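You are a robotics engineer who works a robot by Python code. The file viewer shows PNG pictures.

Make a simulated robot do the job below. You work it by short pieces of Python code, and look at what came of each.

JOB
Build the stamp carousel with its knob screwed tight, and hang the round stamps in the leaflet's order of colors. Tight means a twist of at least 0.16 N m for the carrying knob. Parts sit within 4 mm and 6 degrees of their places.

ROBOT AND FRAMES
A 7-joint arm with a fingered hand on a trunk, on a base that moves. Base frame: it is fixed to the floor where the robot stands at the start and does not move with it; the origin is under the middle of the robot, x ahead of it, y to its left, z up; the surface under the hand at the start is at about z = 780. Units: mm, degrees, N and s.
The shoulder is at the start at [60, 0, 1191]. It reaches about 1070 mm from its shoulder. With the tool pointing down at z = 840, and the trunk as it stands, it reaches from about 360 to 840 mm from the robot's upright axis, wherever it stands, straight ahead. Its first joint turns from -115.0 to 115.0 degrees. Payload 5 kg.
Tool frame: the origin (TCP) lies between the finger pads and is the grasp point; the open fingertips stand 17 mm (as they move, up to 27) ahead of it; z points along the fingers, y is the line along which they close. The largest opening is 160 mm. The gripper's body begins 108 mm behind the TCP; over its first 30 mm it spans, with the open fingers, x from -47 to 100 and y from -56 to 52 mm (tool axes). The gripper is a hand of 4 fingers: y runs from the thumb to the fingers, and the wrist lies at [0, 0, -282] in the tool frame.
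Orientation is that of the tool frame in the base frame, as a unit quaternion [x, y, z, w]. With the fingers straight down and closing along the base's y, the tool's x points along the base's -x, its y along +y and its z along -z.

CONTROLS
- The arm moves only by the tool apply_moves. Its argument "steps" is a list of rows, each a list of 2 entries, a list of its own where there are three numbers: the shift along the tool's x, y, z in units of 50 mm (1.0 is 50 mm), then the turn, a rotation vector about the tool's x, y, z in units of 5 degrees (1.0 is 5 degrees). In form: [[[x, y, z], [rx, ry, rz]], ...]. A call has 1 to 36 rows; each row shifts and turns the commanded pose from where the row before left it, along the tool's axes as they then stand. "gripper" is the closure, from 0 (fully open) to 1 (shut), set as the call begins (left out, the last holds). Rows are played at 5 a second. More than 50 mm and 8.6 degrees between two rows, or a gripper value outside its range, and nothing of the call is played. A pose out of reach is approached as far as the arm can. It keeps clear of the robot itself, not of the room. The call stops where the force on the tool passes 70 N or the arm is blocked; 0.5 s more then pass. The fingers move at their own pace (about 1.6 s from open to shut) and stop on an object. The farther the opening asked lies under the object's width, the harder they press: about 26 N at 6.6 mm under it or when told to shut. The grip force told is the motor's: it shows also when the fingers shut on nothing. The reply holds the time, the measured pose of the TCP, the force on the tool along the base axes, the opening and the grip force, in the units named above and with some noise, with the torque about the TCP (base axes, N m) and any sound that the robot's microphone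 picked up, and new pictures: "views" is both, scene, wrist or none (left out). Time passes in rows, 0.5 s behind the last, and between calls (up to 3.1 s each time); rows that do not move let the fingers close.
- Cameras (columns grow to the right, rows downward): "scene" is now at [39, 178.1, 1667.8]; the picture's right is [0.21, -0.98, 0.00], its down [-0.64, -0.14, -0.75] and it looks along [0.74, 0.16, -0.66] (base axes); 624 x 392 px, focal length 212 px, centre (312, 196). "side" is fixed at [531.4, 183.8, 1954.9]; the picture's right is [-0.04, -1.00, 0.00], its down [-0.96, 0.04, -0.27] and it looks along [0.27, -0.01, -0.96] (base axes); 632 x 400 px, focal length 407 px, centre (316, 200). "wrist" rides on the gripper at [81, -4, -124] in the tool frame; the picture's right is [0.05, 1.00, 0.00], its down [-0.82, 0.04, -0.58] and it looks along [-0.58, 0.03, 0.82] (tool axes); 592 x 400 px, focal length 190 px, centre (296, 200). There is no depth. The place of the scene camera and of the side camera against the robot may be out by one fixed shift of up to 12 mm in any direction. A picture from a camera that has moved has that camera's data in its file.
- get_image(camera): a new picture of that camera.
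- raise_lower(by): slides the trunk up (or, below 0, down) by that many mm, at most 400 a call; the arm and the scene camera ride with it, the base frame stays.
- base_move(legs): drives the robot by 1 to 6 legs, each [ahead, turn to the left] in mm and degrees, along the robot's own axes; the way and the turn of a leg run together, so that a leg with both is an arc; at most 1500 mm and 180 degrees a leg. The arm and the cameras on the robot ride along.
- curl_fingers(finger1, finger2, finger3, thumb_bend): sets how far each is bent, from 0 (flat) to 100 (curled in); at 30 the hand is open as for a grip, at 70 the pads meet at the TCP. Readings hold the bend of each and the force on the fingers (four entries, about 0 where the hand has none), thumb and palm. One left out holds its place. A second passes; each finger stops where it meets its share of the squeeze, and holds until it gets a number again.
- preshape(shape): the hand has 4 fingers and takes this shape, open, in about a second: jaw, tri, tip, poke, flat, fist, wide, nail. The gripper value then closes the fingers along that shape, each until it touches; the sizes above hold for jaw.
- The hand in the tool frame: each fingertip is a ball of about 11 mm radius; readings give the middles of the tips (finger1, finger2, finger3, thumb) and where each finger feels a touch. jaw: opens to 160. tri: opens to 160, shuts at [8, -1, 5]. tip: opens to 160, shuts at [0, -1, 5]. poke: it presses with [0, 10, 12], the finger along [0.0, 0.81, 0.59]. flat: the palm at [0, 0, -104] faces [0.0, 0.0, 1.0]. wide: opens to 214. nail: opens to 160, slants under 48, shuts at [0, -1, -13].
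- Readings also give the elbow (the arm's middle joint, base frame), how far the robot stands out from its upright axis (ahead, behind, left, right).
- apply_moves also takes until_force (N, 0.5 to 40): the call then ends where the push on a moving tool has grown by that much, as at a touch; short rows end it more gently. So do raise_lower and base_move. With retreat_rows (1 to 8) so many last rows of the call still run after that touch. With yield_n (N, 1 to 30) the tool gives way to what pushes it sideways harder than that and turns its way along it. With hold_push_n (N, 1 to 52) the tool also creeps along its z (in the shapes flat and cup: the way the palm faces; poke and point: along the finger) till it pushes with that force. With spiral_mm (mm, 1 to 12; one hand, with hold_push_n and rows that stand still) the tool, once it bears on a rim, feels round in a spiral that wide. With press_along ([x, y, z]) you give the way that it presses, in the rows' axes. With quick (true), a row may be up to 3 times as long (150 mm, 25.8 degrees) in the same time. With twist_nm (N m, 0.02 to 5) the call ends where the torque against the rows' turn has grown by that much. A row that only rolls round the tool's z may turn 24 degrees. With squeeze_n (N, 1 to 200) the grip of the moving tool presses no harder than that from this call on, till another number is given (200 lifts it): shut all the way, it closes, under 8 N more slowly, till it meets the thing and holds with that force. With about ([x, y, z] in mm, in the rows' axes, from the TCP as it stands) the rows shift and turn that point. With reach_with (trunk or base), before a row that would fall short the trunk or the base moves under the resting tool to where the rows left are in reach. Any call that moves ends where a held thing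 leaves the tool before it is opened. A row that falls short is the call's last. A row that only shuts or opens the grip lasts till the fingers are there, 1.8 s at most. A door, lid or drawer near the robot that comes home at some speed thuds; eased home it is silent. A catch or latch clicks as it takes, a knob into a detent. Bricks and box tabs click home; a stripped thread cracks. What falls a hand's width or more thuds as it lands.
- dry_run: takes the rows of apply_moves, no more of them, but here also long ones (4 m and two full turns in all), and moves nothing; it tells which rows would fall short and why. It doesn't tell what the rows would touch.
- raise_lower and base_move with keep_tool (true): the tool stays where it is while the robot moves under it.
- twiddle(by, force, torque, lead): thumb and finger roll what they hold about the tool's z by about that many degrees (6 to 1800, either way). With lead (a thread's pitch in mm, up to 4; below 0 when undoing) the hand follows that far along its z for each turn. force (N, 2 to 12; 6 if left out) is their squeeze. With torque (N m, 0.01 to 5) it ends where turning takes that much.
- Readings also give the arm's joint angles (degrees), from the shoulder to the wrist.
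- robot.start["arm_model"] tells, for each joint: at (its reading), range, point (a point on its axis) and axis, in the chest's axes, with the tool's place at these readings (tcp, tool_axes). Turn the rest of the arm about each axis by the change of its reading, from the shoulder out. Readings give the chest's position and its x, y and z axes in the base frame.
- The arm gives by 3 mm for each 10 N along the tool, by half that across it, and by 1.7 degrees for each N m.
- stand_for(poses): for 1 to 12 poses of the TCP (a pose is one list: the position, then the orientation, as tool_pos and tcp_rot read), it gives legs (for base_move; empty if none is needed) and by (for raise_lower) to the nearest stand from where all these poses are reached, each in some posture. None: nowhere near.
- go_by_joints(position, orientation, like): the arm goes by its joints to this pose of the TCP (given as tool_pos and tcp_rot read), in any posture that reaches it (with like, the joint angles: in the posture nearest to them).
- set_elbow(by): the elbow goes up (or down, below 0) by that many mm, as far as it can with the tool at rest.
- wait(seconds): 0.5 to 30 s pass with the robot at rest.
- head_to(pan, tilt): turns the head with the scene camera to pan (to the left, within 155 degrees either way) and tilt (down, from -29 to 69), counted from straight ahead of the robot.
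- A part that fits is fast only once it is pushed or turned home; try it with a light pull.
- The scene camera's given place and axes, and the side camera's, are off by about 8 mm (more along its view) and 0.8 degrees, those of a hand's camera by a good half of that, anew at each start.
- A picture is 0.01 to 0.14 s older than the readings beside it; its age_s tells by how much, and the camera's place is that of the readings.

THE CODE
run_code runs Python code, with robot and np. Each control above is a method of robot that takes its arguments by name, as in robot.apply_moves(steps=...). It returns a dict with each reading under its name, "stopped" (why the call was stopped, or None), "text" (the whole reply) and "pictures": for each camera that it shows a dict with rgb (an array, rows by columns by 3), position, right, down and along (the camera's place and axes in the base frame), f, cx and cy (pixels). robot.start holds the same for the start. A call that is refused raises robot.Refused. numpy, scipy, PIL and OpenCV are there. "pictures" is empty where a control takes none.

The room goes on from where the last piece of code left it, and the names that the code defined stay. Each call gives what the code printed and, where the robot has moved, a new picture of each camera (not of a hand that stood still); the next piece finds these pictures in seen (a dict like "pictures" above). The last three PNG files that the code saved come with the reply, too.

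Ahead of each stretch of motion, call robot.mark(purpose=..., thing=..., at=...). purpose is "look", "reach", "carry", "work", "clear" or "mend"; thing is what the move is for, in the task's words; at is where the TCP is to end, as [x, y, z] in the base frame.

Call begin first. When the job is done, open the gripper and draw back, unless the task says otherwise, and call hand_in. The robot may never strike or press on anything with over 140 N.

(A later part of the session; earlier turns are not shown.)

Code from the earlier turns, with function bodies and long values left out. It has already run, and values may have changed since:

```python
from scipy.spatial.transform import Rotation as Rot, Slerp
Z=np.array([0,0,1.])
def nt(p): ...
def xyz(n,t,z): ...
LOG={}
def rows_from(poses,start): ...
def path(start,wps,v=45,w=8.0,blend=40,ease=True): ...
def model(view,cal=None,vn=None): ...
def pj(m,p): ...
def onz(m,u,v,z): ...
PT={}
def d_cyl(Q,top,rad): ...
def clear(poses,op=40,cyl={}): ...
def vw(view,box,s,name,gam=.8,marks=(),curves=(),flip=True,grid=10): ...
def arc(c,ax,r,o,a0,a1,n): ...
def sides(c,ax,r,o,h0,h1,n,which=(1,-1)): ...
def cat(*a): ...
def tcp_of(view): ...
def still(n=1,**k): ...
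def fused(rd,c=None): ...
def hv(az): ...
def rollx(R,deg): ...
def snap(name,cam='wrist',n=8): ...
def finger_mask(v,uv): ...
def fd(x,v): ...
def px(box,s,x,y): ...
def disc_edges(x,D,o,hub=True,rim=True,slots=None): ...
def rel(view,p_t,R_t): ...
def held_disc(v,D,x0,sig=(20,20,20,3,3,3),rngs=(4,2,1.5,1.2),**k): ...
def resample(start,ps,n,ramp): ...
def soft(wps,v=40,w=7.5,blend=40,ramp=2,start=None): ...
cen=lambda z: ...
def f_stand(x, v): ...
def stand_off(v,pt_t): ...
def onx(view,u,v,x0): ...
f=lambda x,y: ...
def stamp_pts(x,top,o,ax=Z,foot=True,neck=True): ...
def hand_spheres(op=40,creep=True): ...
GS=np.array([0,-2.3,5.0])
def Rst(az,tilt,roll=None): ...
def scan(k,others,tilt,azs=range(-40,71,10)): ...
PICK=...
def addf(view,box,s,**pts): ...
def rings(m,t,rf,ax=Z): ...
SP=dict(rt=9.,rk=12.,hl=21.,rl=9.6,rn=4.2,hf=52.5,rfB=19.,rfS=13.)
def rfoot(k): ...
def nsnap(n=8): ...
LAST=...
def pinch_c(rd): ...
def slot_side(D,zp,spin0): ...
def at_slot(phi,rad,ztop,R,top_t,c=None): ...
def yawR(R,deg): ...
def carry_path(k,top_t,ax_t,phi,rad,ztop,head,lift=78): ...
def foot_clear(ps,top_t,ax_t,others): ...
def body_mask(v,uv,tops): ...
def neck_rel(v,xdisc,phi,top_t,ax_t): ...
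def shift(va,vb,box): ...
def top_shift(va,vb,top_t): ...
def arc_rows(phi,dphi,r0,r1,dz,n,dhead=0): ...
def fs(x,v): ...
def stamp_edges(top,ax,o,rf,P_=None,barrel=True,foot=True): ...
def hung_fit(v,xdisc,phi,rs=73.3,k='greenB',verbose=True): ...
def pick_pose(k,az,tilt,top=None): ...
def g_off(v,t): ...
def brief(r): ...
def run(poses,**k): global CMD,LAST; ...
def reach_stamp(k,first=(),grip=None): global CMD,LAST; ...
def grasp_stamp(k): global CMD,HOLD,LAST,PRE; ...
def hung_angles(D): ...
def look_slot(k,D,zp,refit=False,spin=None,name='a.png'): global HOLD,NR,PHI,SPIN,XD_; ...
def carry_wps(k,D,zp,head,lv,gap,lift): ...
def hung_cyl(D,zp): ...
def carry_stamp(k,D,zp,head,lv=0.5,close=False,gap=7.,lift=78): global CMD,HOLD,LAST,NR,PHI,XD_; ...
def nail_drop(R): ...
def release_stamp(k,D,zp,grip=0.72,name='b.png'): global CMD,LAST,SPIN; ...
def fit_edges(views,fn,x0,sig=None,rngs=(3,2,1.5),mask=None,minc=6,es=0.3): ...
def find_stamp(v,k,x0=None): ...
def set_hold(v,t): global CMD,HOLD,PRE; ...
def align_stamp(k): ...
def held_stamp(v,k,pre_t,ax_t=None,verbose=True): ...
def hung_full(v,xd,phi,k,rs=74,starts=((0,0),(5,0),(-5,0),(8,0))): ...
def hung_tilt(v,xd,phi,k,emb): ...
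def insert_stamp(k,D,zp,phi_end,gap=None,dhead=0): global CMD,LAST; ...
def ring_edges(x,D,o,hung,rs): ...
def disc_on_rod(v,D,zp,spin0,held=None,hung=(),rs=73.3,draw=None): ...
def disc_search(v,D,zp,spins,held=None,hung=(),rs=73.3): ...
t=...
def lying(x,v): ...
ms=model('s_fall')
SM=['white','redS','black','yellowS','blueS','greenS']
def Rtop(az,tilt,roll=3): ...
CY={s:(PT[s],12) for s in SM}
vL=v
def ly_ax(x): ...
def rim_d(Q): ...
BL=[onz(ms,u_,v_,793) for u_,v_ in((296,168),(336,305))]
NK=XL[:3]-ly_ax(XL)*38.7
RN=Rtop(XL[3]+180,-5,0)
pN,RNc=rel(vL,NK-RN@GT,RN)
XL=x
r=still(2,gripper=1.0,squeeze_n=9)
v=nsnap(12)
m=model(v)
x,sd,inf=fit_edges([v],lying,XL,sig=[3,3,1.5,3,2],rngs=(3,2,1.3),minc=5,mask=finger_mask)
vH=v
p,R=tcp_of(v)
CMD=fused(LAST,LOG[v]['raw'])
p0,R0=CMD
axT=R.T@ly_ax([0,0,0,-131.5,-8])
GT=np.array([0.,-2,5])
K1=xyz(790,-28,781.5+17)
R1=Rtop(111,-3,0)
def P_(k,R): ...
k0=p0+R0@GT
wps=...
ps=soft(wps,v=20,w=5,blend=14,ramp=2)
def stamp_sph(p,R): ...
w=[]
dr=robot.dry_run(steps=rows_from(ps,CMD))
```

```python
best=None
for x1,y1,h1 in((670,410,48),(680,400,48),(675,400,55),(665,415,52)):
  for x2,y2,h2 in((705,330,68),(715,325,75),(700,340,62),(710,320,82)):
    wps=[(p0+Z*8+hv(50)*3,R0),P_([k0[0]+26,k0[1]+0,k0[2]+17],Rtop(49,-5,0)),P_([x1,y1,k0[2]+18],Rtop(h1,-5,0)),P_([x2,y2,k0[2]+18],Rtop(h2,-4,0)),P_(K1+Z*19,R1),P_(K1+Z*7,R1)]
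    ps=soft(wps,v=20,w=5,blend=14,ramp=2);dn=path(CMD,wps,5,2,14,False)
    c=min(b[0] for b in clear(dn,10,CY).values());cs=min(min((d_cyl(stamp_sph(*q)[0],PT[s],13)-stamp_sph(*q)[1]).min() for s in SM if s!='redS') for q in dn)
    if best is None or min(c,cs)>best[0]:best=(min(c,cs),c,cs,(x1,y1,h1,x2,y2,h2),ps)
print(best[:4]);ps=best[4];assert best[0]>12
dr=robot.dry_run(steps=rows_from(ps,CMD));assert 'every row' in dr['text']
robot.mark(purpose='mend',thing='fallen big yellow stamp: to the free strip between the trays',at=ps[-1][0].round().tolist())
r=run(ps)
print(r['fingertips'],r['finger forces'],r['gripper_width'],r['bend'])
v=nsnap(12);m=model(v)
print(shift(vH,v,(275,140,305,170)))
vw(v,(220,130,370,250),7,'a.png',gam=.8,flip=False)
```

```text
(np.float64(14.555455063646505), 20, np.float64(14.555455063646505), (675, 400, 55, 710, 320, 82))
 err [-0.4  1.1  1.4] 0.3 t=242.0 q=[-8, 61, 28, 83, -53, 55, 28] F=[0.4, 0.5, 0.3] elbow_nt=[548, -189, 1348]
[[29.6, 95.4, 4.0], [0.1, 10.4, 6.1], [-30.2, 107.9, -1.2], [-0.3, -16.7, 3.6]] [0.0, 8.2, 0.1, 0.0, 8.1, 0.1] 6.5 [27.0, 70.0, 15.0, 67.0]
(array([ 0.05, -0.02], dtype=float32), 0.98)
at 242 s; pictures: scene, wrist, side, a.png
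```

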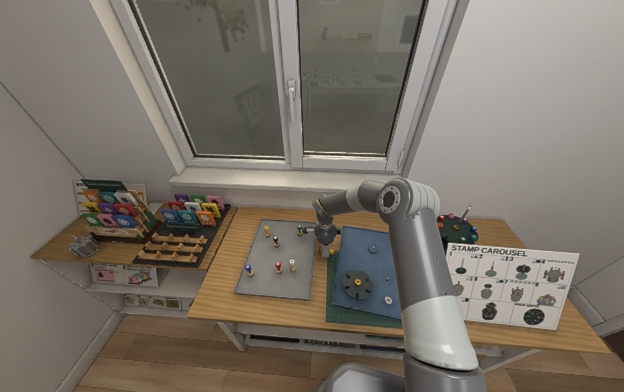

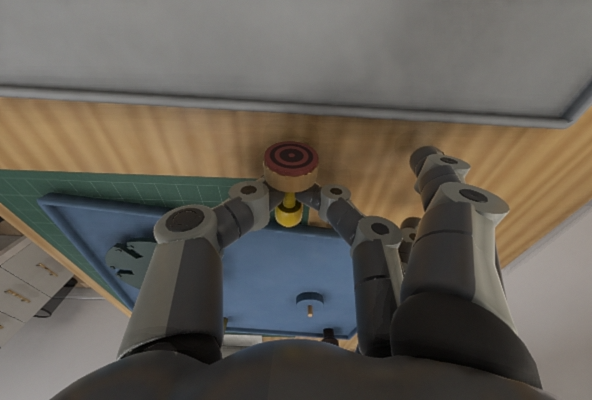

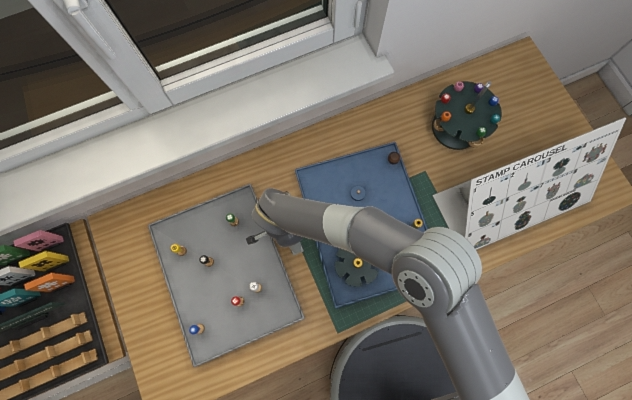

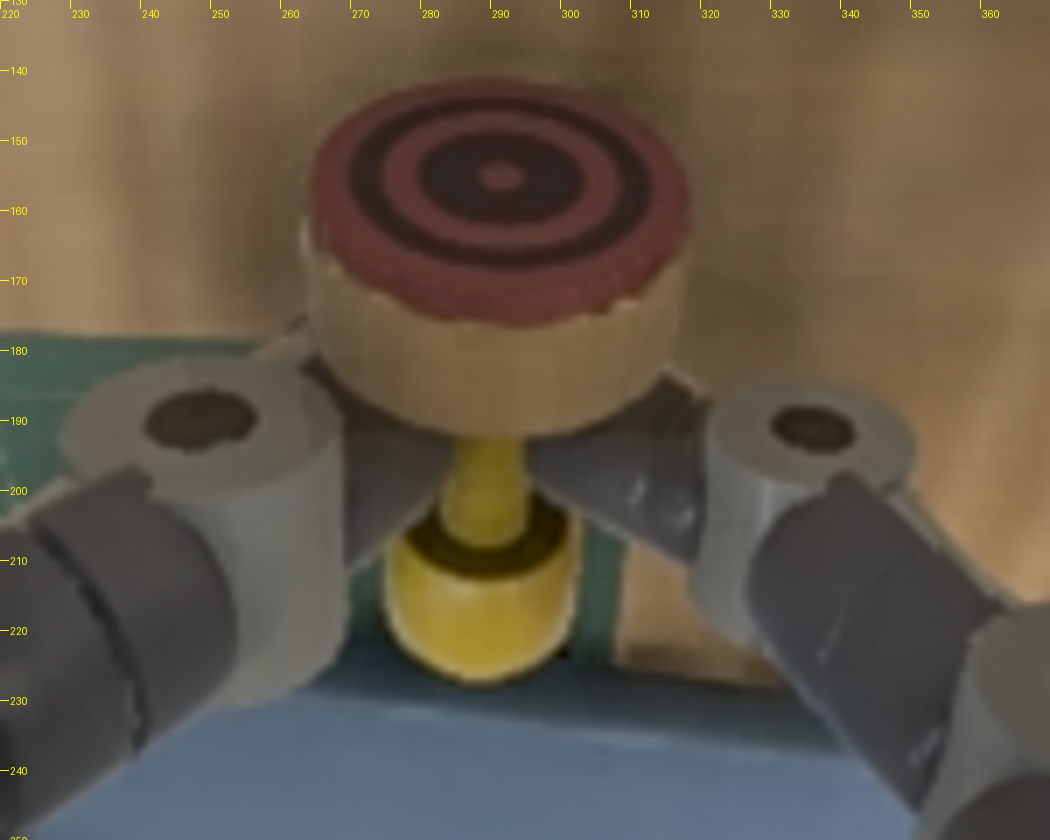

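```python
p0,R0=CMD
r=run([(p0-Z*d,R0) for d in(3,6,7.5,9,10.5)],until_force=1.5)
v=nsnap(8);p,R=tcp_of(v);print('neck z',(p+R@GT).round(1),r['ft_force'],r['finger forces'],shift(vH,v,(275,140,305,170)))
```

```text
err [ 0.2 -0.1  0.8] 0.3 t=243.4 q=[-8, 62, 28, 83, -53, 54, 29] F=[-0.5, 0.5, -0.5] elbow_nt=[553, -193, 1341]
neck z [745.4 260.2 796. ] [-0.5, 0.5, -0.5] [0.0, 8.0, 0.1, 0.0, 8.0, 0.1] (array([ 0.12, -0.13], dtype=float32), 0.94)
at 243 s; pictures: scene, wrist, side
```

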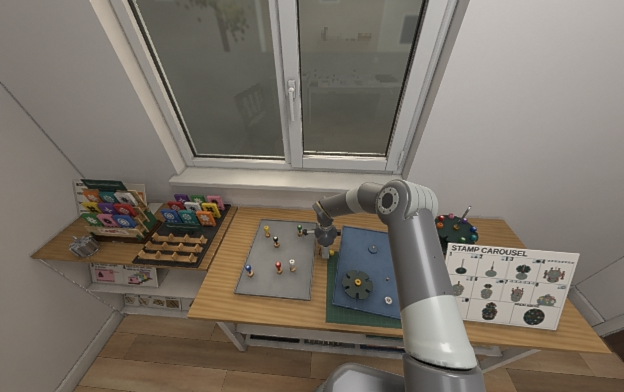

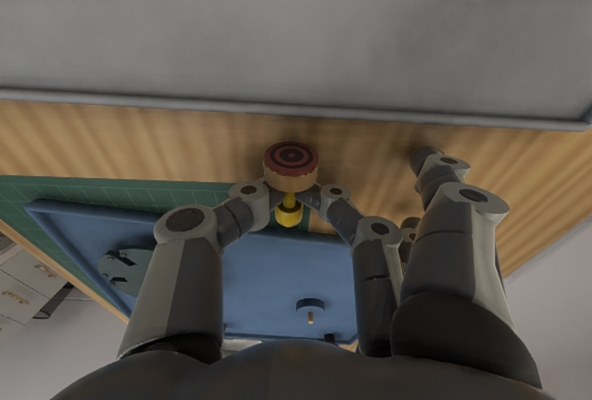

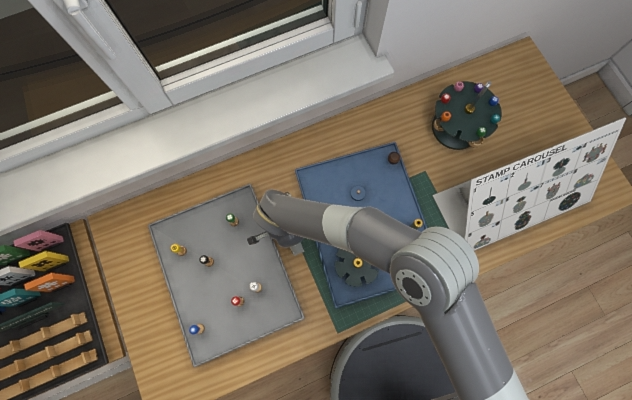

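```python
p0,R0=CMD;kc=p0+R0@GT;kL=p+R@GT
Rt=Rtop(111,40,3.5)
wps=[P_(kc+Z*.5,R0)]
ps=[(p0,R0)]+[P_(kc+Z*min(2.5,6*f_),Rot.from_matrix([R0,Rt]).mean([1-f_+1e-9,f_]).as_matrix()) for f_ in(.08,.24,.42,.6,.78,.93,1)]
Sx,Sr=hand_spheres(30,False);print('lowest',[round((((p_+Sx@R_.T)[:,2]-Sr)[11:]).min()) for p_,R_ in ps],clear(ps,30,dict(CY,small=(PT['small'],64))))
dr=robot.dry_run(steps=rows_from(ps,CMD));print(dr['text']);assert 'every row' in dr['text']
robot.mark(purpose='mend',thing='fallen big yellow stamp: tilt the hand for standing it up',at=ps[-1][0].round().tolist())
r=run(ps,gripper=0.81);print(r['fingertips'],r['finger forces'])
v=nsnap(12);m=model(v)
axL=hv(-69)*np.cos(np.radians(7))-Z*np.sin(np.radians(7));t0=kL+axL*38.7
x,sd,inf=fit_edges([v],lying,[*t0,-69,-7],sig=[3,3,1.5,3,1.5],rngs=(4,3,2,1.3),minc=5,mask=finger_mask);print(x.round(1),sd.round(1),inf['n'],inf['med'],inf['inl'])
p,R=tcp_of(v);nk=x[:3]-ly_ax(x)*38.7;print('neck',nk.round(1),kL.round(1),'from pinch',(nk-p-R@GT).round(1))
vw(v,(220,130,370,250),7,'a.png',gam=.8,curves=[pj(m,lying(x,v)[0])],flip=False)
```

```text
lowest [800, 802, 801, 799, 796, 792, 790, 789] {'small': (50, 7, 9)}
every row is in reach
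fingertips at the last pose, as now bent (base frame): [[827.0, 316.0, 824.0], [757.0, 266.0, 798.0], [859.0, 276.0, 790.0], [732.0, 255.0, 798.0]]
 err [-0.2  1.3  0.2] 0.4 t=246.2 q=[30, 80, 55, 90, -40, 39, -2] F=[0.5, 0.0, 0.0] elbow_nt=[521, -421, 1232]
[[29.9, 123.1, -13.1], [0.2, 25.6, 6.7], [-30.8, 125.7, -15.5], [-0.5, -27.2, 4.9]] [0.0, 0.0, 0.0, 0.1, 0.0, 0.0]
[758.  222.9 790.9 -69.8  -9.5] [0.2 0.3 0.8 0.3 0.9] 40 0.262643456145493 0.875
neck [744.9 258.8 797.3] [745.4 260.2 796. ] from pinch [-1.5 -2.5 -0.6]
at 246 s; pictures: scene, wrist, side, a.png
```

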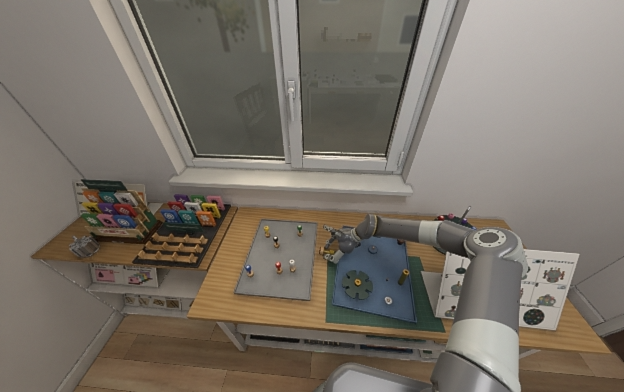

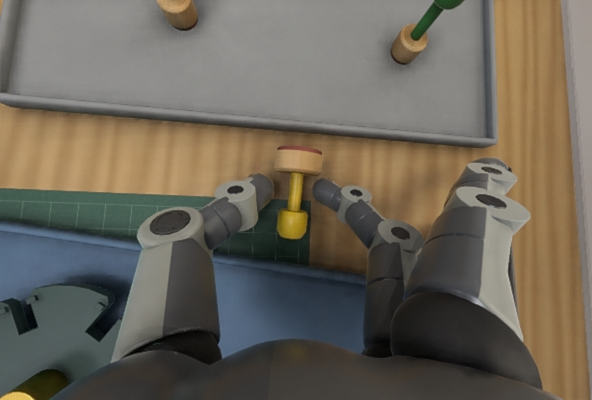

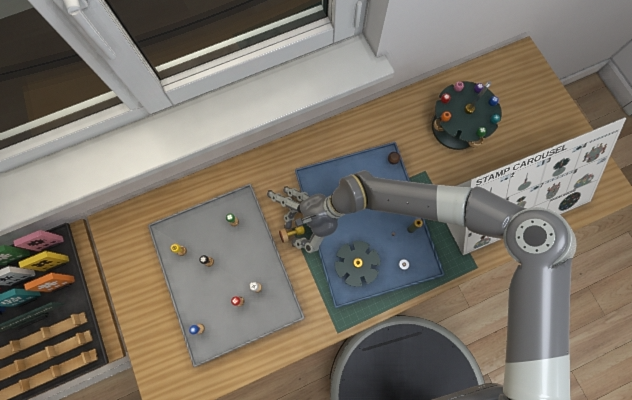

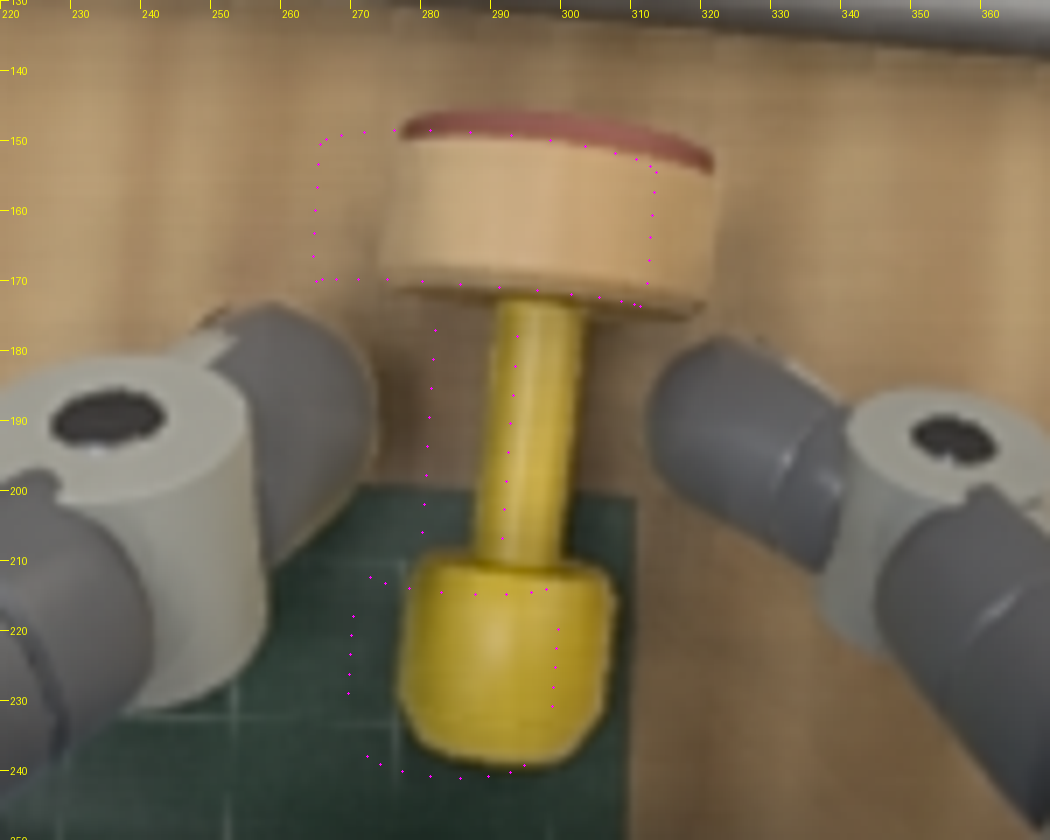

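```python
a_=onz(m,294.5,191.5,796);b_=onz(m,291.2,225,792.5);az=np.degrees(np.arctan2(*(b_-a_)[1::-1]));print(a_,az)
axL=hv(az)*np.cos(np.radians(6))-Z*np.sin(np.radians(6));t0=a_+axL*38.7
def lying2(x,v):
    ax=ly_ax(x);top=np.array(x[:3]);o=model(v)[0]
    return cat(sides(top,ax,SP['rk'],o,-17,-8,5),sides(top,ax,SP['rn'],o,-50,-27,8),sides(top,ax,18.7,o,-67,-57,5),arc(top-ax*69,ax,18.7,o,-70,70,12),arc(top-ax*.3,ax,8.5,o,-50,50,6),arc(top-ax*23.3,ax,10.,o,130,230,6))
x,sd,inf=fit_edges([v],lying2,[*t0,az,-6],sig=[3,3,1.5,3,1.5],rngs=(2.5,2,1.3),minc=5,mask=finger_mask);print(x.round(1),sd.round(1),inf['n'],inf['med'],inf['inl'])
nk=x[:3]-ly_ax(x)*38.7;d=nk-p-R@GT;print('neck',nk.round(1),'from pinch along %.1f right %.1f up %.1f'%(d@hv(111),d@hv(21),d[2]))
vw(v,(220,130,370,250),7,'a.png',gam=.8,curves=[pj(m,lying2(x,v)[0])],flip=False)
```

```text
[750.174 261.706 796.   ] -71.38945378562481
[763.3 223.7 792.8 -72.2  -5.9] [0.2 0.2 0.6 0.3 0.8] 51 0.27227268137150473 0.8627450980392157
neck [751.5 260.4 796.8] from pinch along -2.6 right 4.5 up -1.1
at 246 s; pictures: a.png
```

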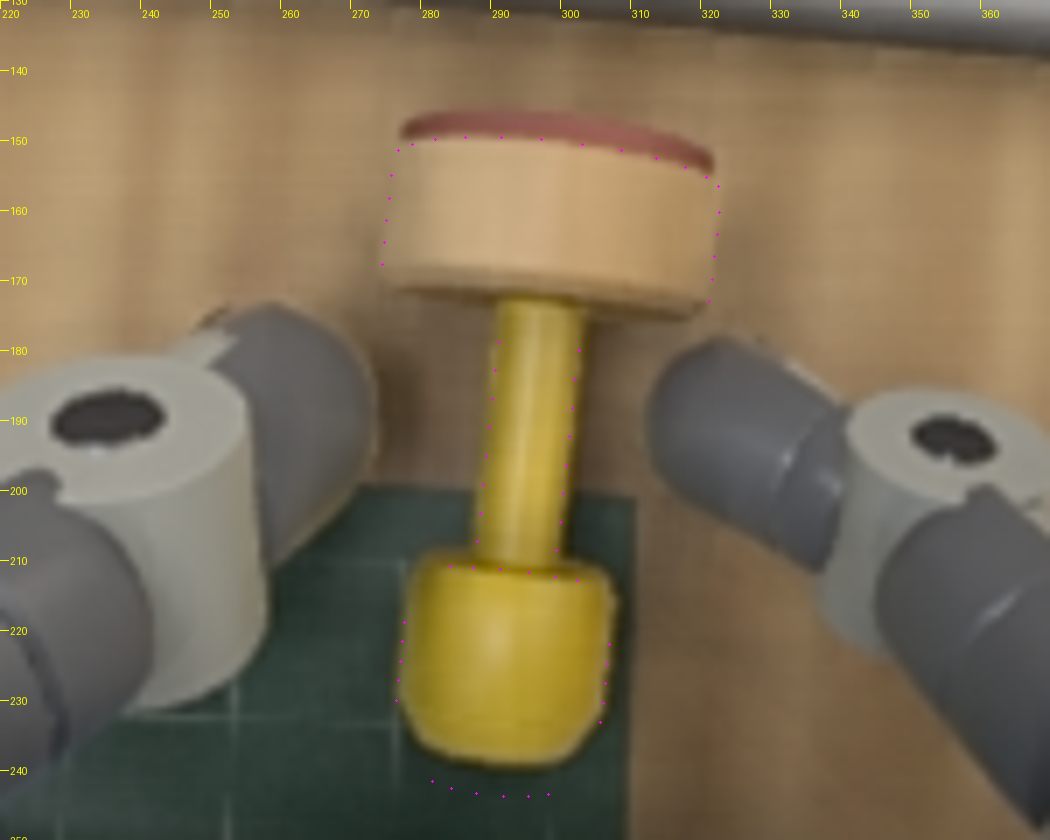

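```python
p0,R0=CMD;XL=x
d=hv(21)*4.5-hv(111)*1.5-Z*1.3
Rn=yawR(R0,-2.5);k=p0+R0@GT+d
r=run([P_(k-d*.4,yawR(R0,-1.5)),P_(k,Rn)],until_force=3)
v=nsnap(12);m=model(v);p,R=tcp_of(v)
x,sd,inf=fit_edges([v],lying2,XL,sig=[3,3,1.5,3,1.5],rngs=(2.5,2,1.3),minc=5,mask=finger_mask);print(x.round(1),sd.round(1),inf['n'],inf['med'],inf['inl'])
nk=x[:3]-ly_ax(x)*38.7;d=nk-p-R@GT;print('neck',nk.round(1),'from pinch along %.1f right %.1f up %.1f'%(d@hv(111),d@hv(21),d[2]),r['finger forces'])
vw(v,(220,130,370,250),7,'a.png',gam=.8,curves=[pj(m,lying2(x,v)[0])],flip=False)
```

```text
err [-1.   0.4  1.5] 0.3 t=247.1 q=[30, 80, 55, 91, -38, 36, 0] F=[0.7, -0.6, 0.3] elbow_nt=[518, -420, 1232]
[762.9 223.2 793.3 -72.2  -5.9] [0.2 0.2 0.6 0.2 0.8] 52 0.22362091565170575 0.9423076923076923
neck [751.1 259.9 797.2] from pinch along -1.4 right 0.5 up 0.1 [0.0, 0.0, 0.0, 0.0, 0.1, 0.0]
at 247 s; pictures: scene, wrist, side, a.png
```

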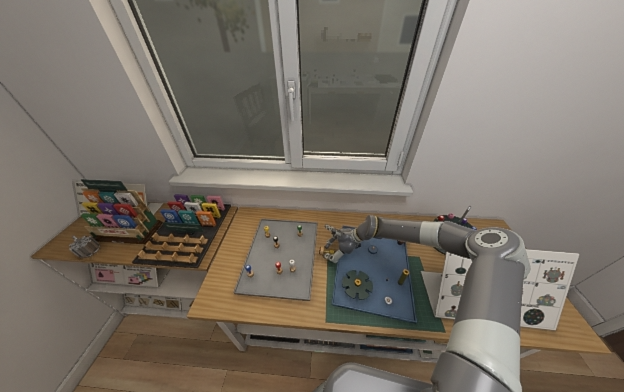

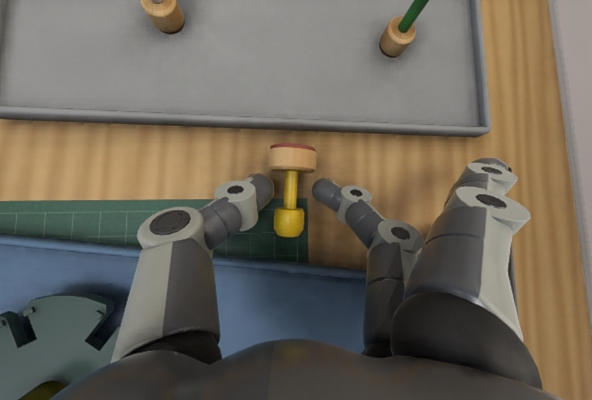

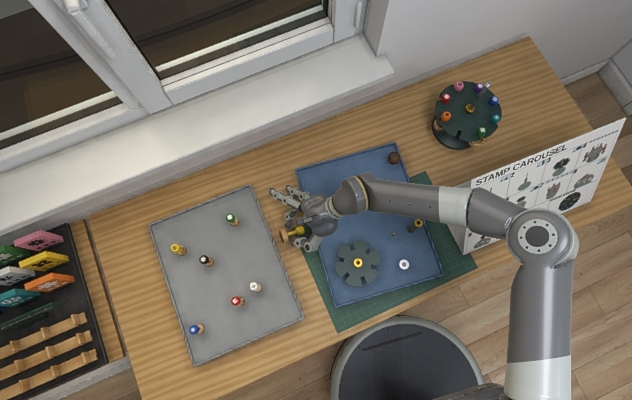

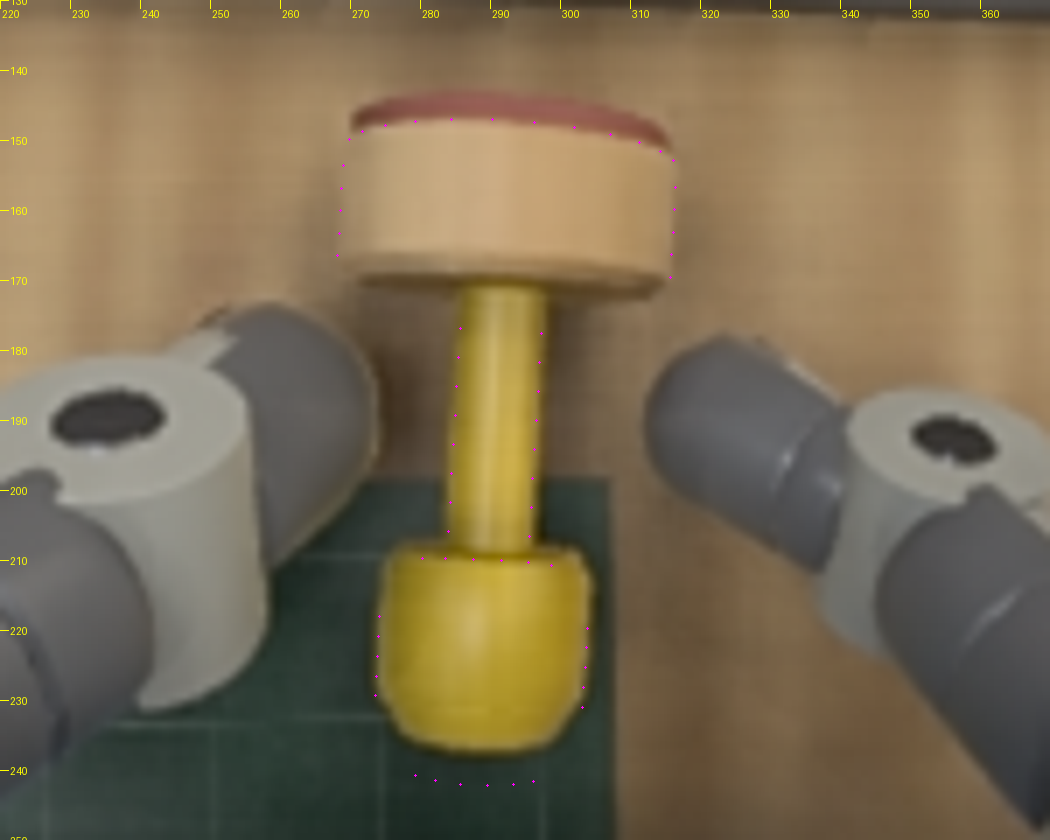

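```python
vH=v;CMD=fused(LAST,LOG[v]['raw']);p0,R0=CMD;XL=x
aw=ly_ax(x);axT=R.T@aw;GT=np.array([0,-2,5.]);k0=p0+R0@GT
h_=hv(x[3]);l_=hv(x[3]+90)   # final heading and its left
tgt=Z-h_*np.tan(np.radians(-5))-l_*np.tan(np.radians(4));tgt/=np.linalg.norm(tgt)
rv=np.cross(aw,tgt);rv=rv/np.linalg.norm(rv)*np.arccos(aw@tgt)
RU=Rot.from_rotvec(rv).as_matrix()@R0;print('tool z',RU[:,2].round(2),'y',RU[:,1].round(2),np.degrees(np.linalg.norm(rv)))
KU=xyz(790,-6,780+33+14)
fs=[.02,.06,.12,.2,.28,.365,.45,.535,.62,.705,.79,.87,.94,.98,1]
ps=[P_(k0+(KU-k0)*[f_,f_,0]+Z*((KU[2]-k0[2])*min(1,(1-(1-f_)**2.6))+ (2 if f_<.3 else 0)),Rot.from_rotvec(rv*f_).as_matrix()@R0) for f_ in fs]
Sx,Sr=hand_spheres(10,True)
low=[]
for p_,R_ in ps:
    Q=p_+Sx@R_.T;a=R_@axT;c=p_+R_@(GT-axT*33);low.append((round((Q[:,2]-Sr).min()),round((rim_d(Q)-Sr).min()),round(c[2]-18.7*np.sqrt(1-a[2]**2))))
print(low,clear(ps,10,CY))
dr=robot.dry_run(steps=rows_from(ps,CMD));print(dr['text'])
```

```text
tool z [ 0.25 -0.73 -0.63] y [0.96 0.29 0.05] 90.86812925240955
[(777, 37, 784), (781, 37, 785), (787, 36, 786), (795, 35, 787), (800, 33, 788), (802, 30, 786), (805, 28, 786), (807, 25, 787), (809, 23, 787), (807, 20, 788), (804, 18, 789), (802, 17, 790), (799, 16, 791), (798, 15, 792), (798, 15, 792)] {'white': (45, 14, 10), 'black': (32, 14, 31), 'greenS': (20, 14, 15)}
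every row is in reach
fingertips at the last pose, as now bent (base frame): [[849.0, 350.0, 822.0], [766.0, 289.0, 828.0], [859.0, 315.0, 869.0], [715.0, 275.0, 826.0]]
at 247 s; pictures: scene, wrist, side
```

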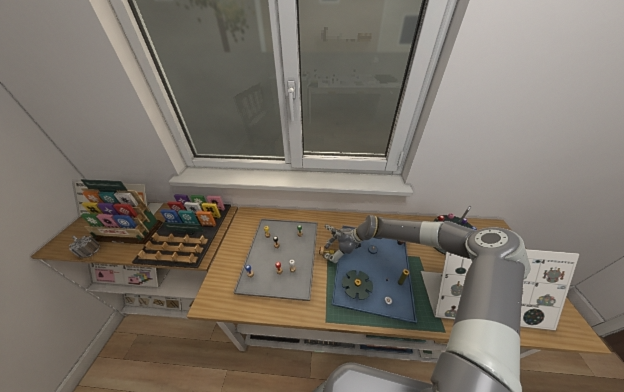

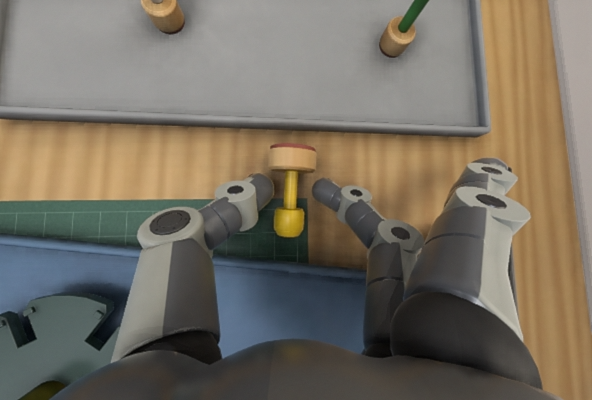

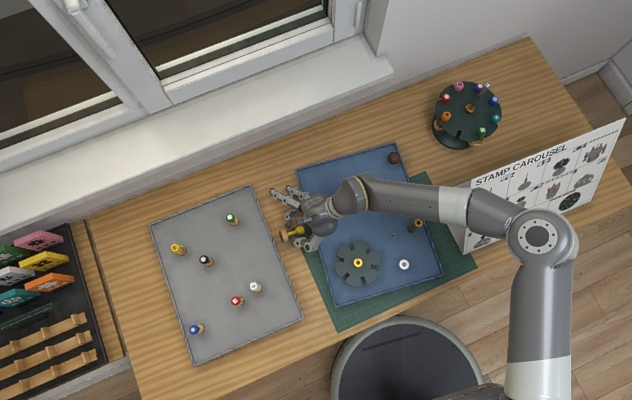

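```python
ps2=[(p_+Z*min(4,1.2*i)*(1 if i<12 else (15-i)/4),R_) for i,(p_,R_) in enumerate(ps)]
robot.mark(purpose='mend',thing='fallen big yellow stamp: stand it upright',at=(ps2[-1][0]-Z*12).round().tolist())
r=run([CMD,CMD]+ps2,gripper=1.0,squeeze_n=9)
print(r['fingertips'],r['finger forces'],r['gripper_width'],r['bend'])
v=nsnap(12);m=model(v);p,R=tcp_of(v)
print(shift(vH,v,(272,143,312,168)),shift(vH,v,(272,215,306,242)))
print('pinch',(p+R@GT).round(1),'axis',(R@axT).round(3))
vw(v,(220,130,370,250),7,'a.png',gam=.8,flip=True)
```

```text
err [0.5 1.9 0. ] 0.2 t=252.1 q=[-44, 84, -2, 39, -74, 113, 14] F=[-0.1, -0.5, 0.7] elbow_nt=[511, 16, 1192]
[[30.0, 102.9, 1.8], [-0.4, 11.5, 5.8], [-30.3, 94.7, 3.9], [-0.9, -17.4, 2.8]] [0.1, 7.3, 0.0, 0.0, 7.3, 0.0] 8.3 [18.0, 70.0, 27.0, 67.0]
(array([-2.69,  1.76], dtype=float32), 0.82) None
pinch [738.3 282.5 828.5] axis [-0.041 -0.1    0.994]
at 252 s; pictures: scene, wrist, side, a.png
```

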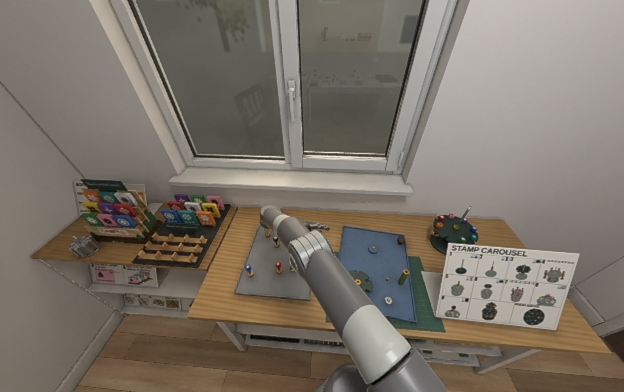

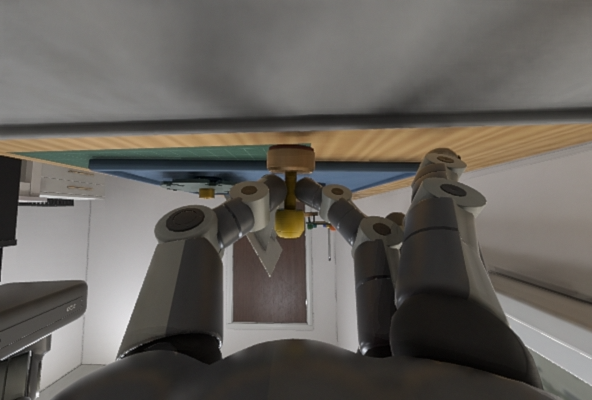

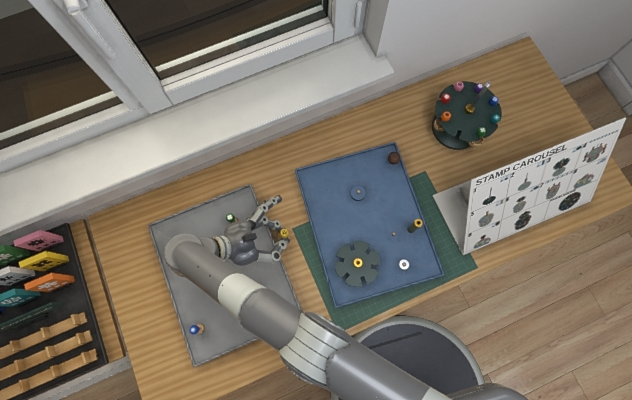

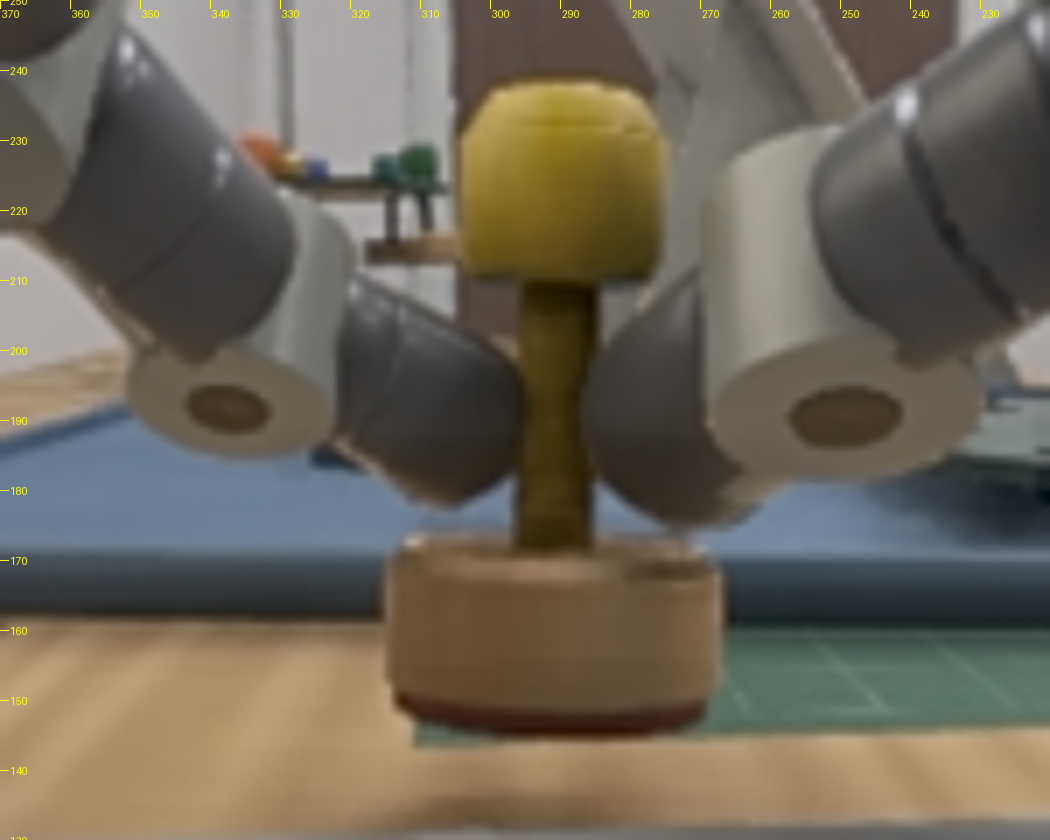

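```python
vS=nsnap(25);vw(vS,(298,205,342,237),24,'b.png',gam=.8,grid=5)
p0,R0=CMD
r=run([(p0-Z*d,R0) for d in(4,8.5,11.5,13,14.5,16)],until_force=1.5)
v=nsnap(8);p,R=tcp_of(v);print('pinch',(p+R@GT).round(1),r['ft_force'],r['finger forces'])
vw(v,(220,130,370,250),7,'a.png',gam=.8,flip=True)
```

```text
!! stopped/short: stopped in row 6: the force on the tool changed by as much as was asked; the commanded pose now lies on the row's line, as far along as the tool got err [ 0.  -0.1  2.2] 0.4 t=254.0 q=[-44, 86, -2, 37, -73, 113, 14] F=[0.0, 0.0, 0.4] elbow_nt=[510, 14, 1180]
pinch [738.1 281.1 814.1] [0.0, 0.0, 0.4] [0.1, 7.6, 0.0, 0.0, 7.6, 0.1]
at 254 s; pictures: scene, wrist, side, b.png, a.png
```

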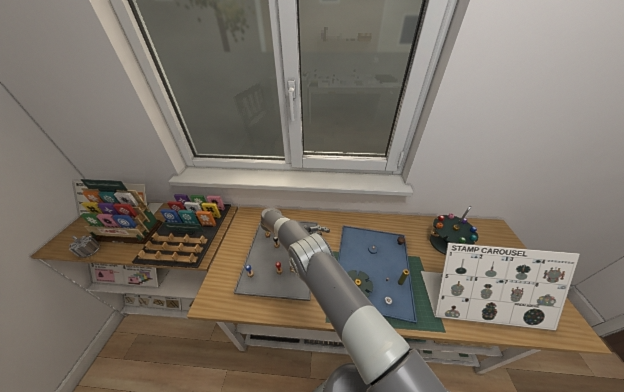

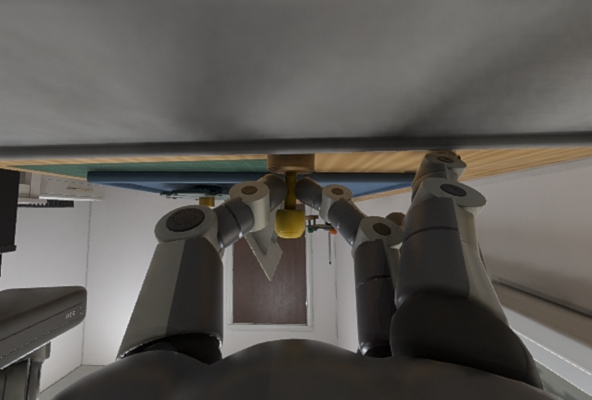

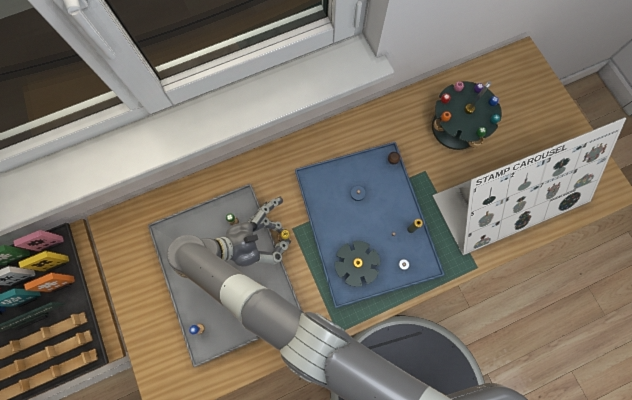

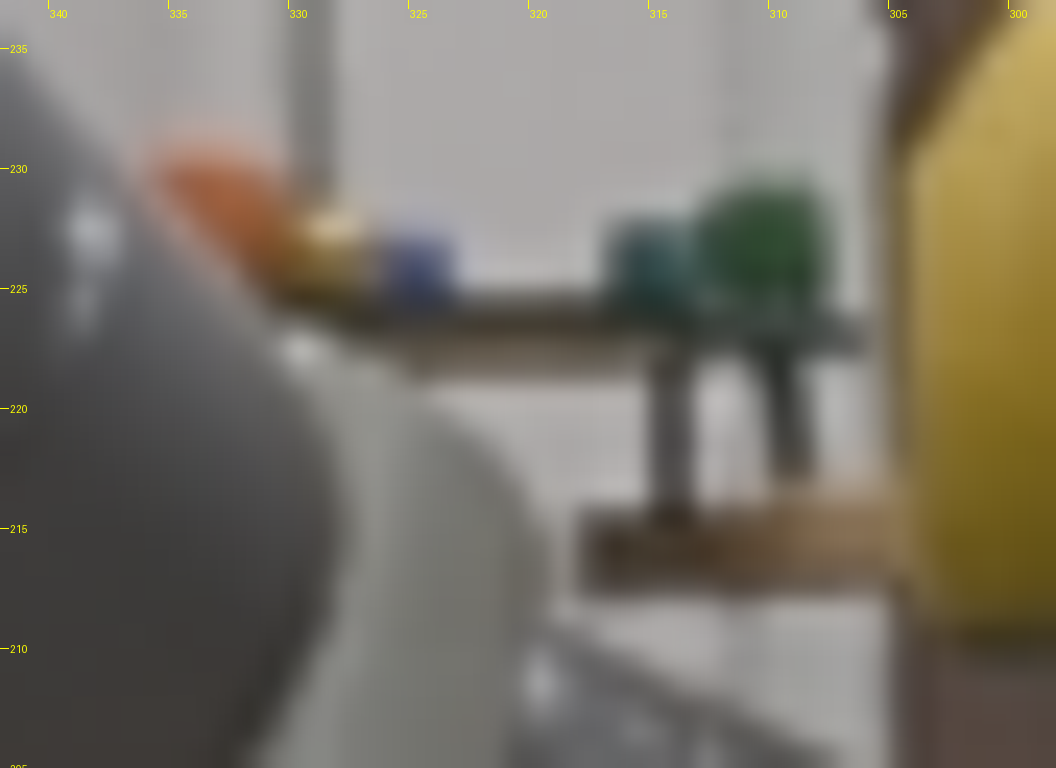

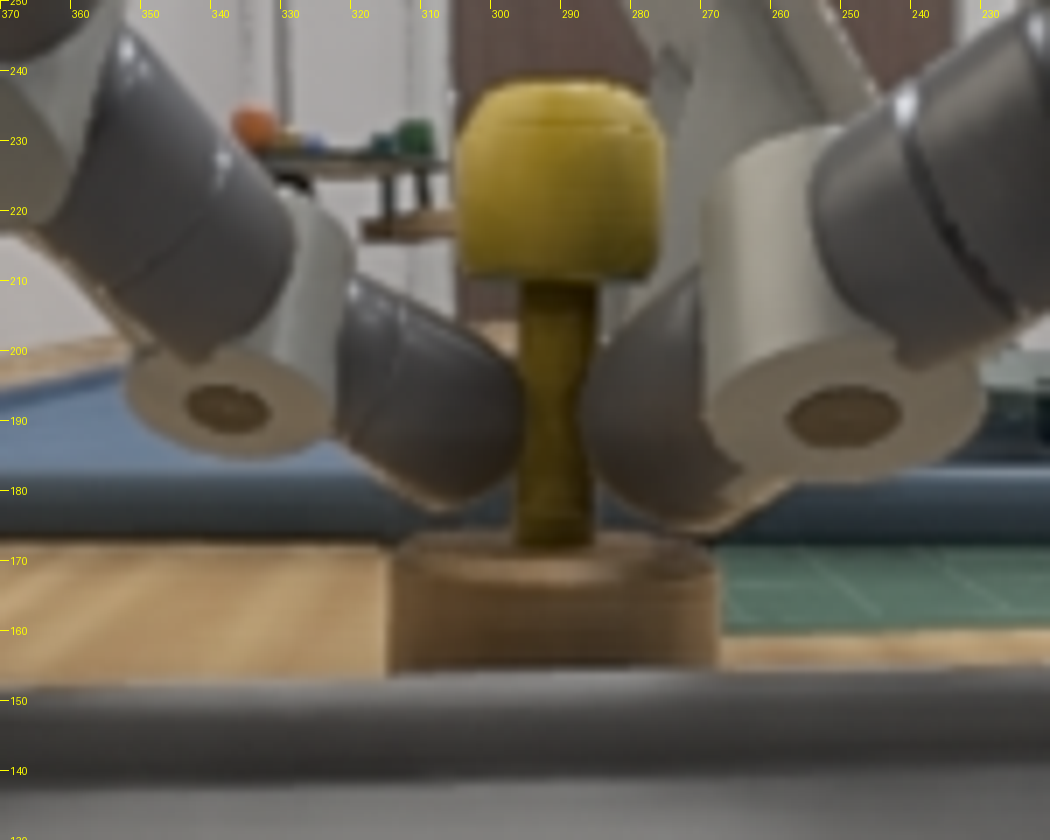

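```python
ZT0=856.8;ZT=850.8;GH=9.
k='yellowB';PT[k]=np.array([739.4,284.3,ZT]);PICK[k]=(-50,12)
p0,R0=CMD;pg,Rg=pick_pose(k,*PICK[k]);kk=p0+R0@GS;kg=pg+Rg@GS
fs=[.06,.2,.38,.56,.74,.9,1]
ps=[(p0+Z*.3,R0),(p0+Z*1.5,R0)]
for f_ in fs:
    R_=Rot.from_matrix([R0,Rg]).mean([1-f_+1e-9,f_]).as_matrix();ps.append((kk+(kg-kk)*min(1,f_*1.15)+Z*1.5*(1-f_)-R_@GS,R_))
print(clear(ps,45,dict(CY,y=(PT[k],12))))
dr=robot.dry_run(steps=rows_from(ps,CMD));assert 'every row' in dr['text']
robot.mark(purpose='reach',thing='big yellow stamp, by its knob',at=pg.round().tolist())
r=run(ps,gripper=0.72)
v=nsnap(10);t=find_stamp(v,k);d,a,l=g_off(v,t)
m=model(v);vw(v,(220,110,370,230),7,'a.png',gam=.8,curves=[pj(m,stamp_edges(t,Z,m[0],18.7)[0])])
```

```text
{'white': (40, 0, 10), 'black': (33, 1, 31), 'greenS': (19, 0, 15), 'y': (8, 7, 6)}
Traceback (most recent call last):
  File "code116", line 11, in <module>
    r=run(ps,gripper=0.72)
  File "code69", line 16, in run
    r=robot.apply_moves(steps=rows_from(ch,CMD),**k);LAST=r;HIST.append({a:b for a,b in r.items() if a!='pictures'})
Refused: row 6 steps farther than a row can; nothing moved
at 254 s; pictures: scene, wrist, side
```

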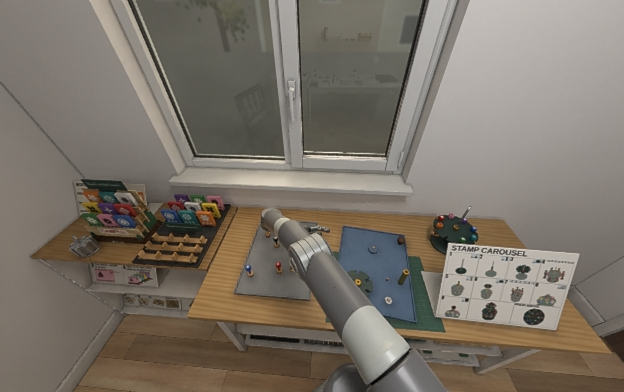

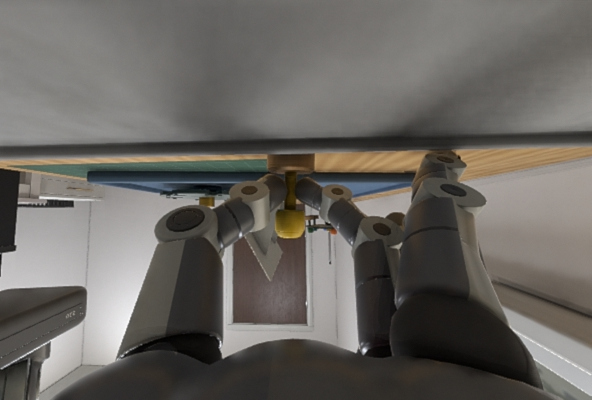

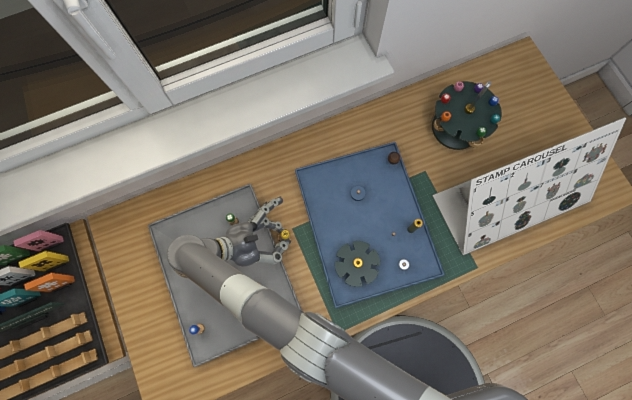

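```python
fs=[.05,.17,.32,.48,.64,.8,.93,1]
ps=[(p0,R0)]
for f_ in fs:
    R_=Rot.from_matrix([R0,Rg]).mean([1-f_+1e-9,f_]).as_matrix();R_=R0@Rot.from_rotvec(Rot.from_matrix(R0.T@Rg).as_rotvec()*f_).as_matrix();ps.append((kk+(kg-kk)*min(1,f_*1.15)+Z*1.5*(1-f_)-R_@GS,R_))
r=run(ps,gripper=0.72)
v=nsnap(10);t=find_stamp(v,k);d,a,l=g_off(v,t)
m=model(v);vw(v,(220,110,370,230),7,'a.png',gam=.8,curves=[pj(m,stamp_edges(t,Z,m[0],18.7)[0])])
```

```text
err [ 2.1  0.9 -1.3] 0.3 t=257.3 q=[-17, 55, 23, 86, -58, 54, 22] F=[-0.1, 0.0, -0.4] elbow_nt=[526, -143, 1381]
w90 yellowB vs map [-0.7 -0.2] 64 0.38 0.8
  knob from pinch: ahead -0.9 left -2.1 up 1.0
at 257 s; pictures: scene, wrist, side, a.png
```

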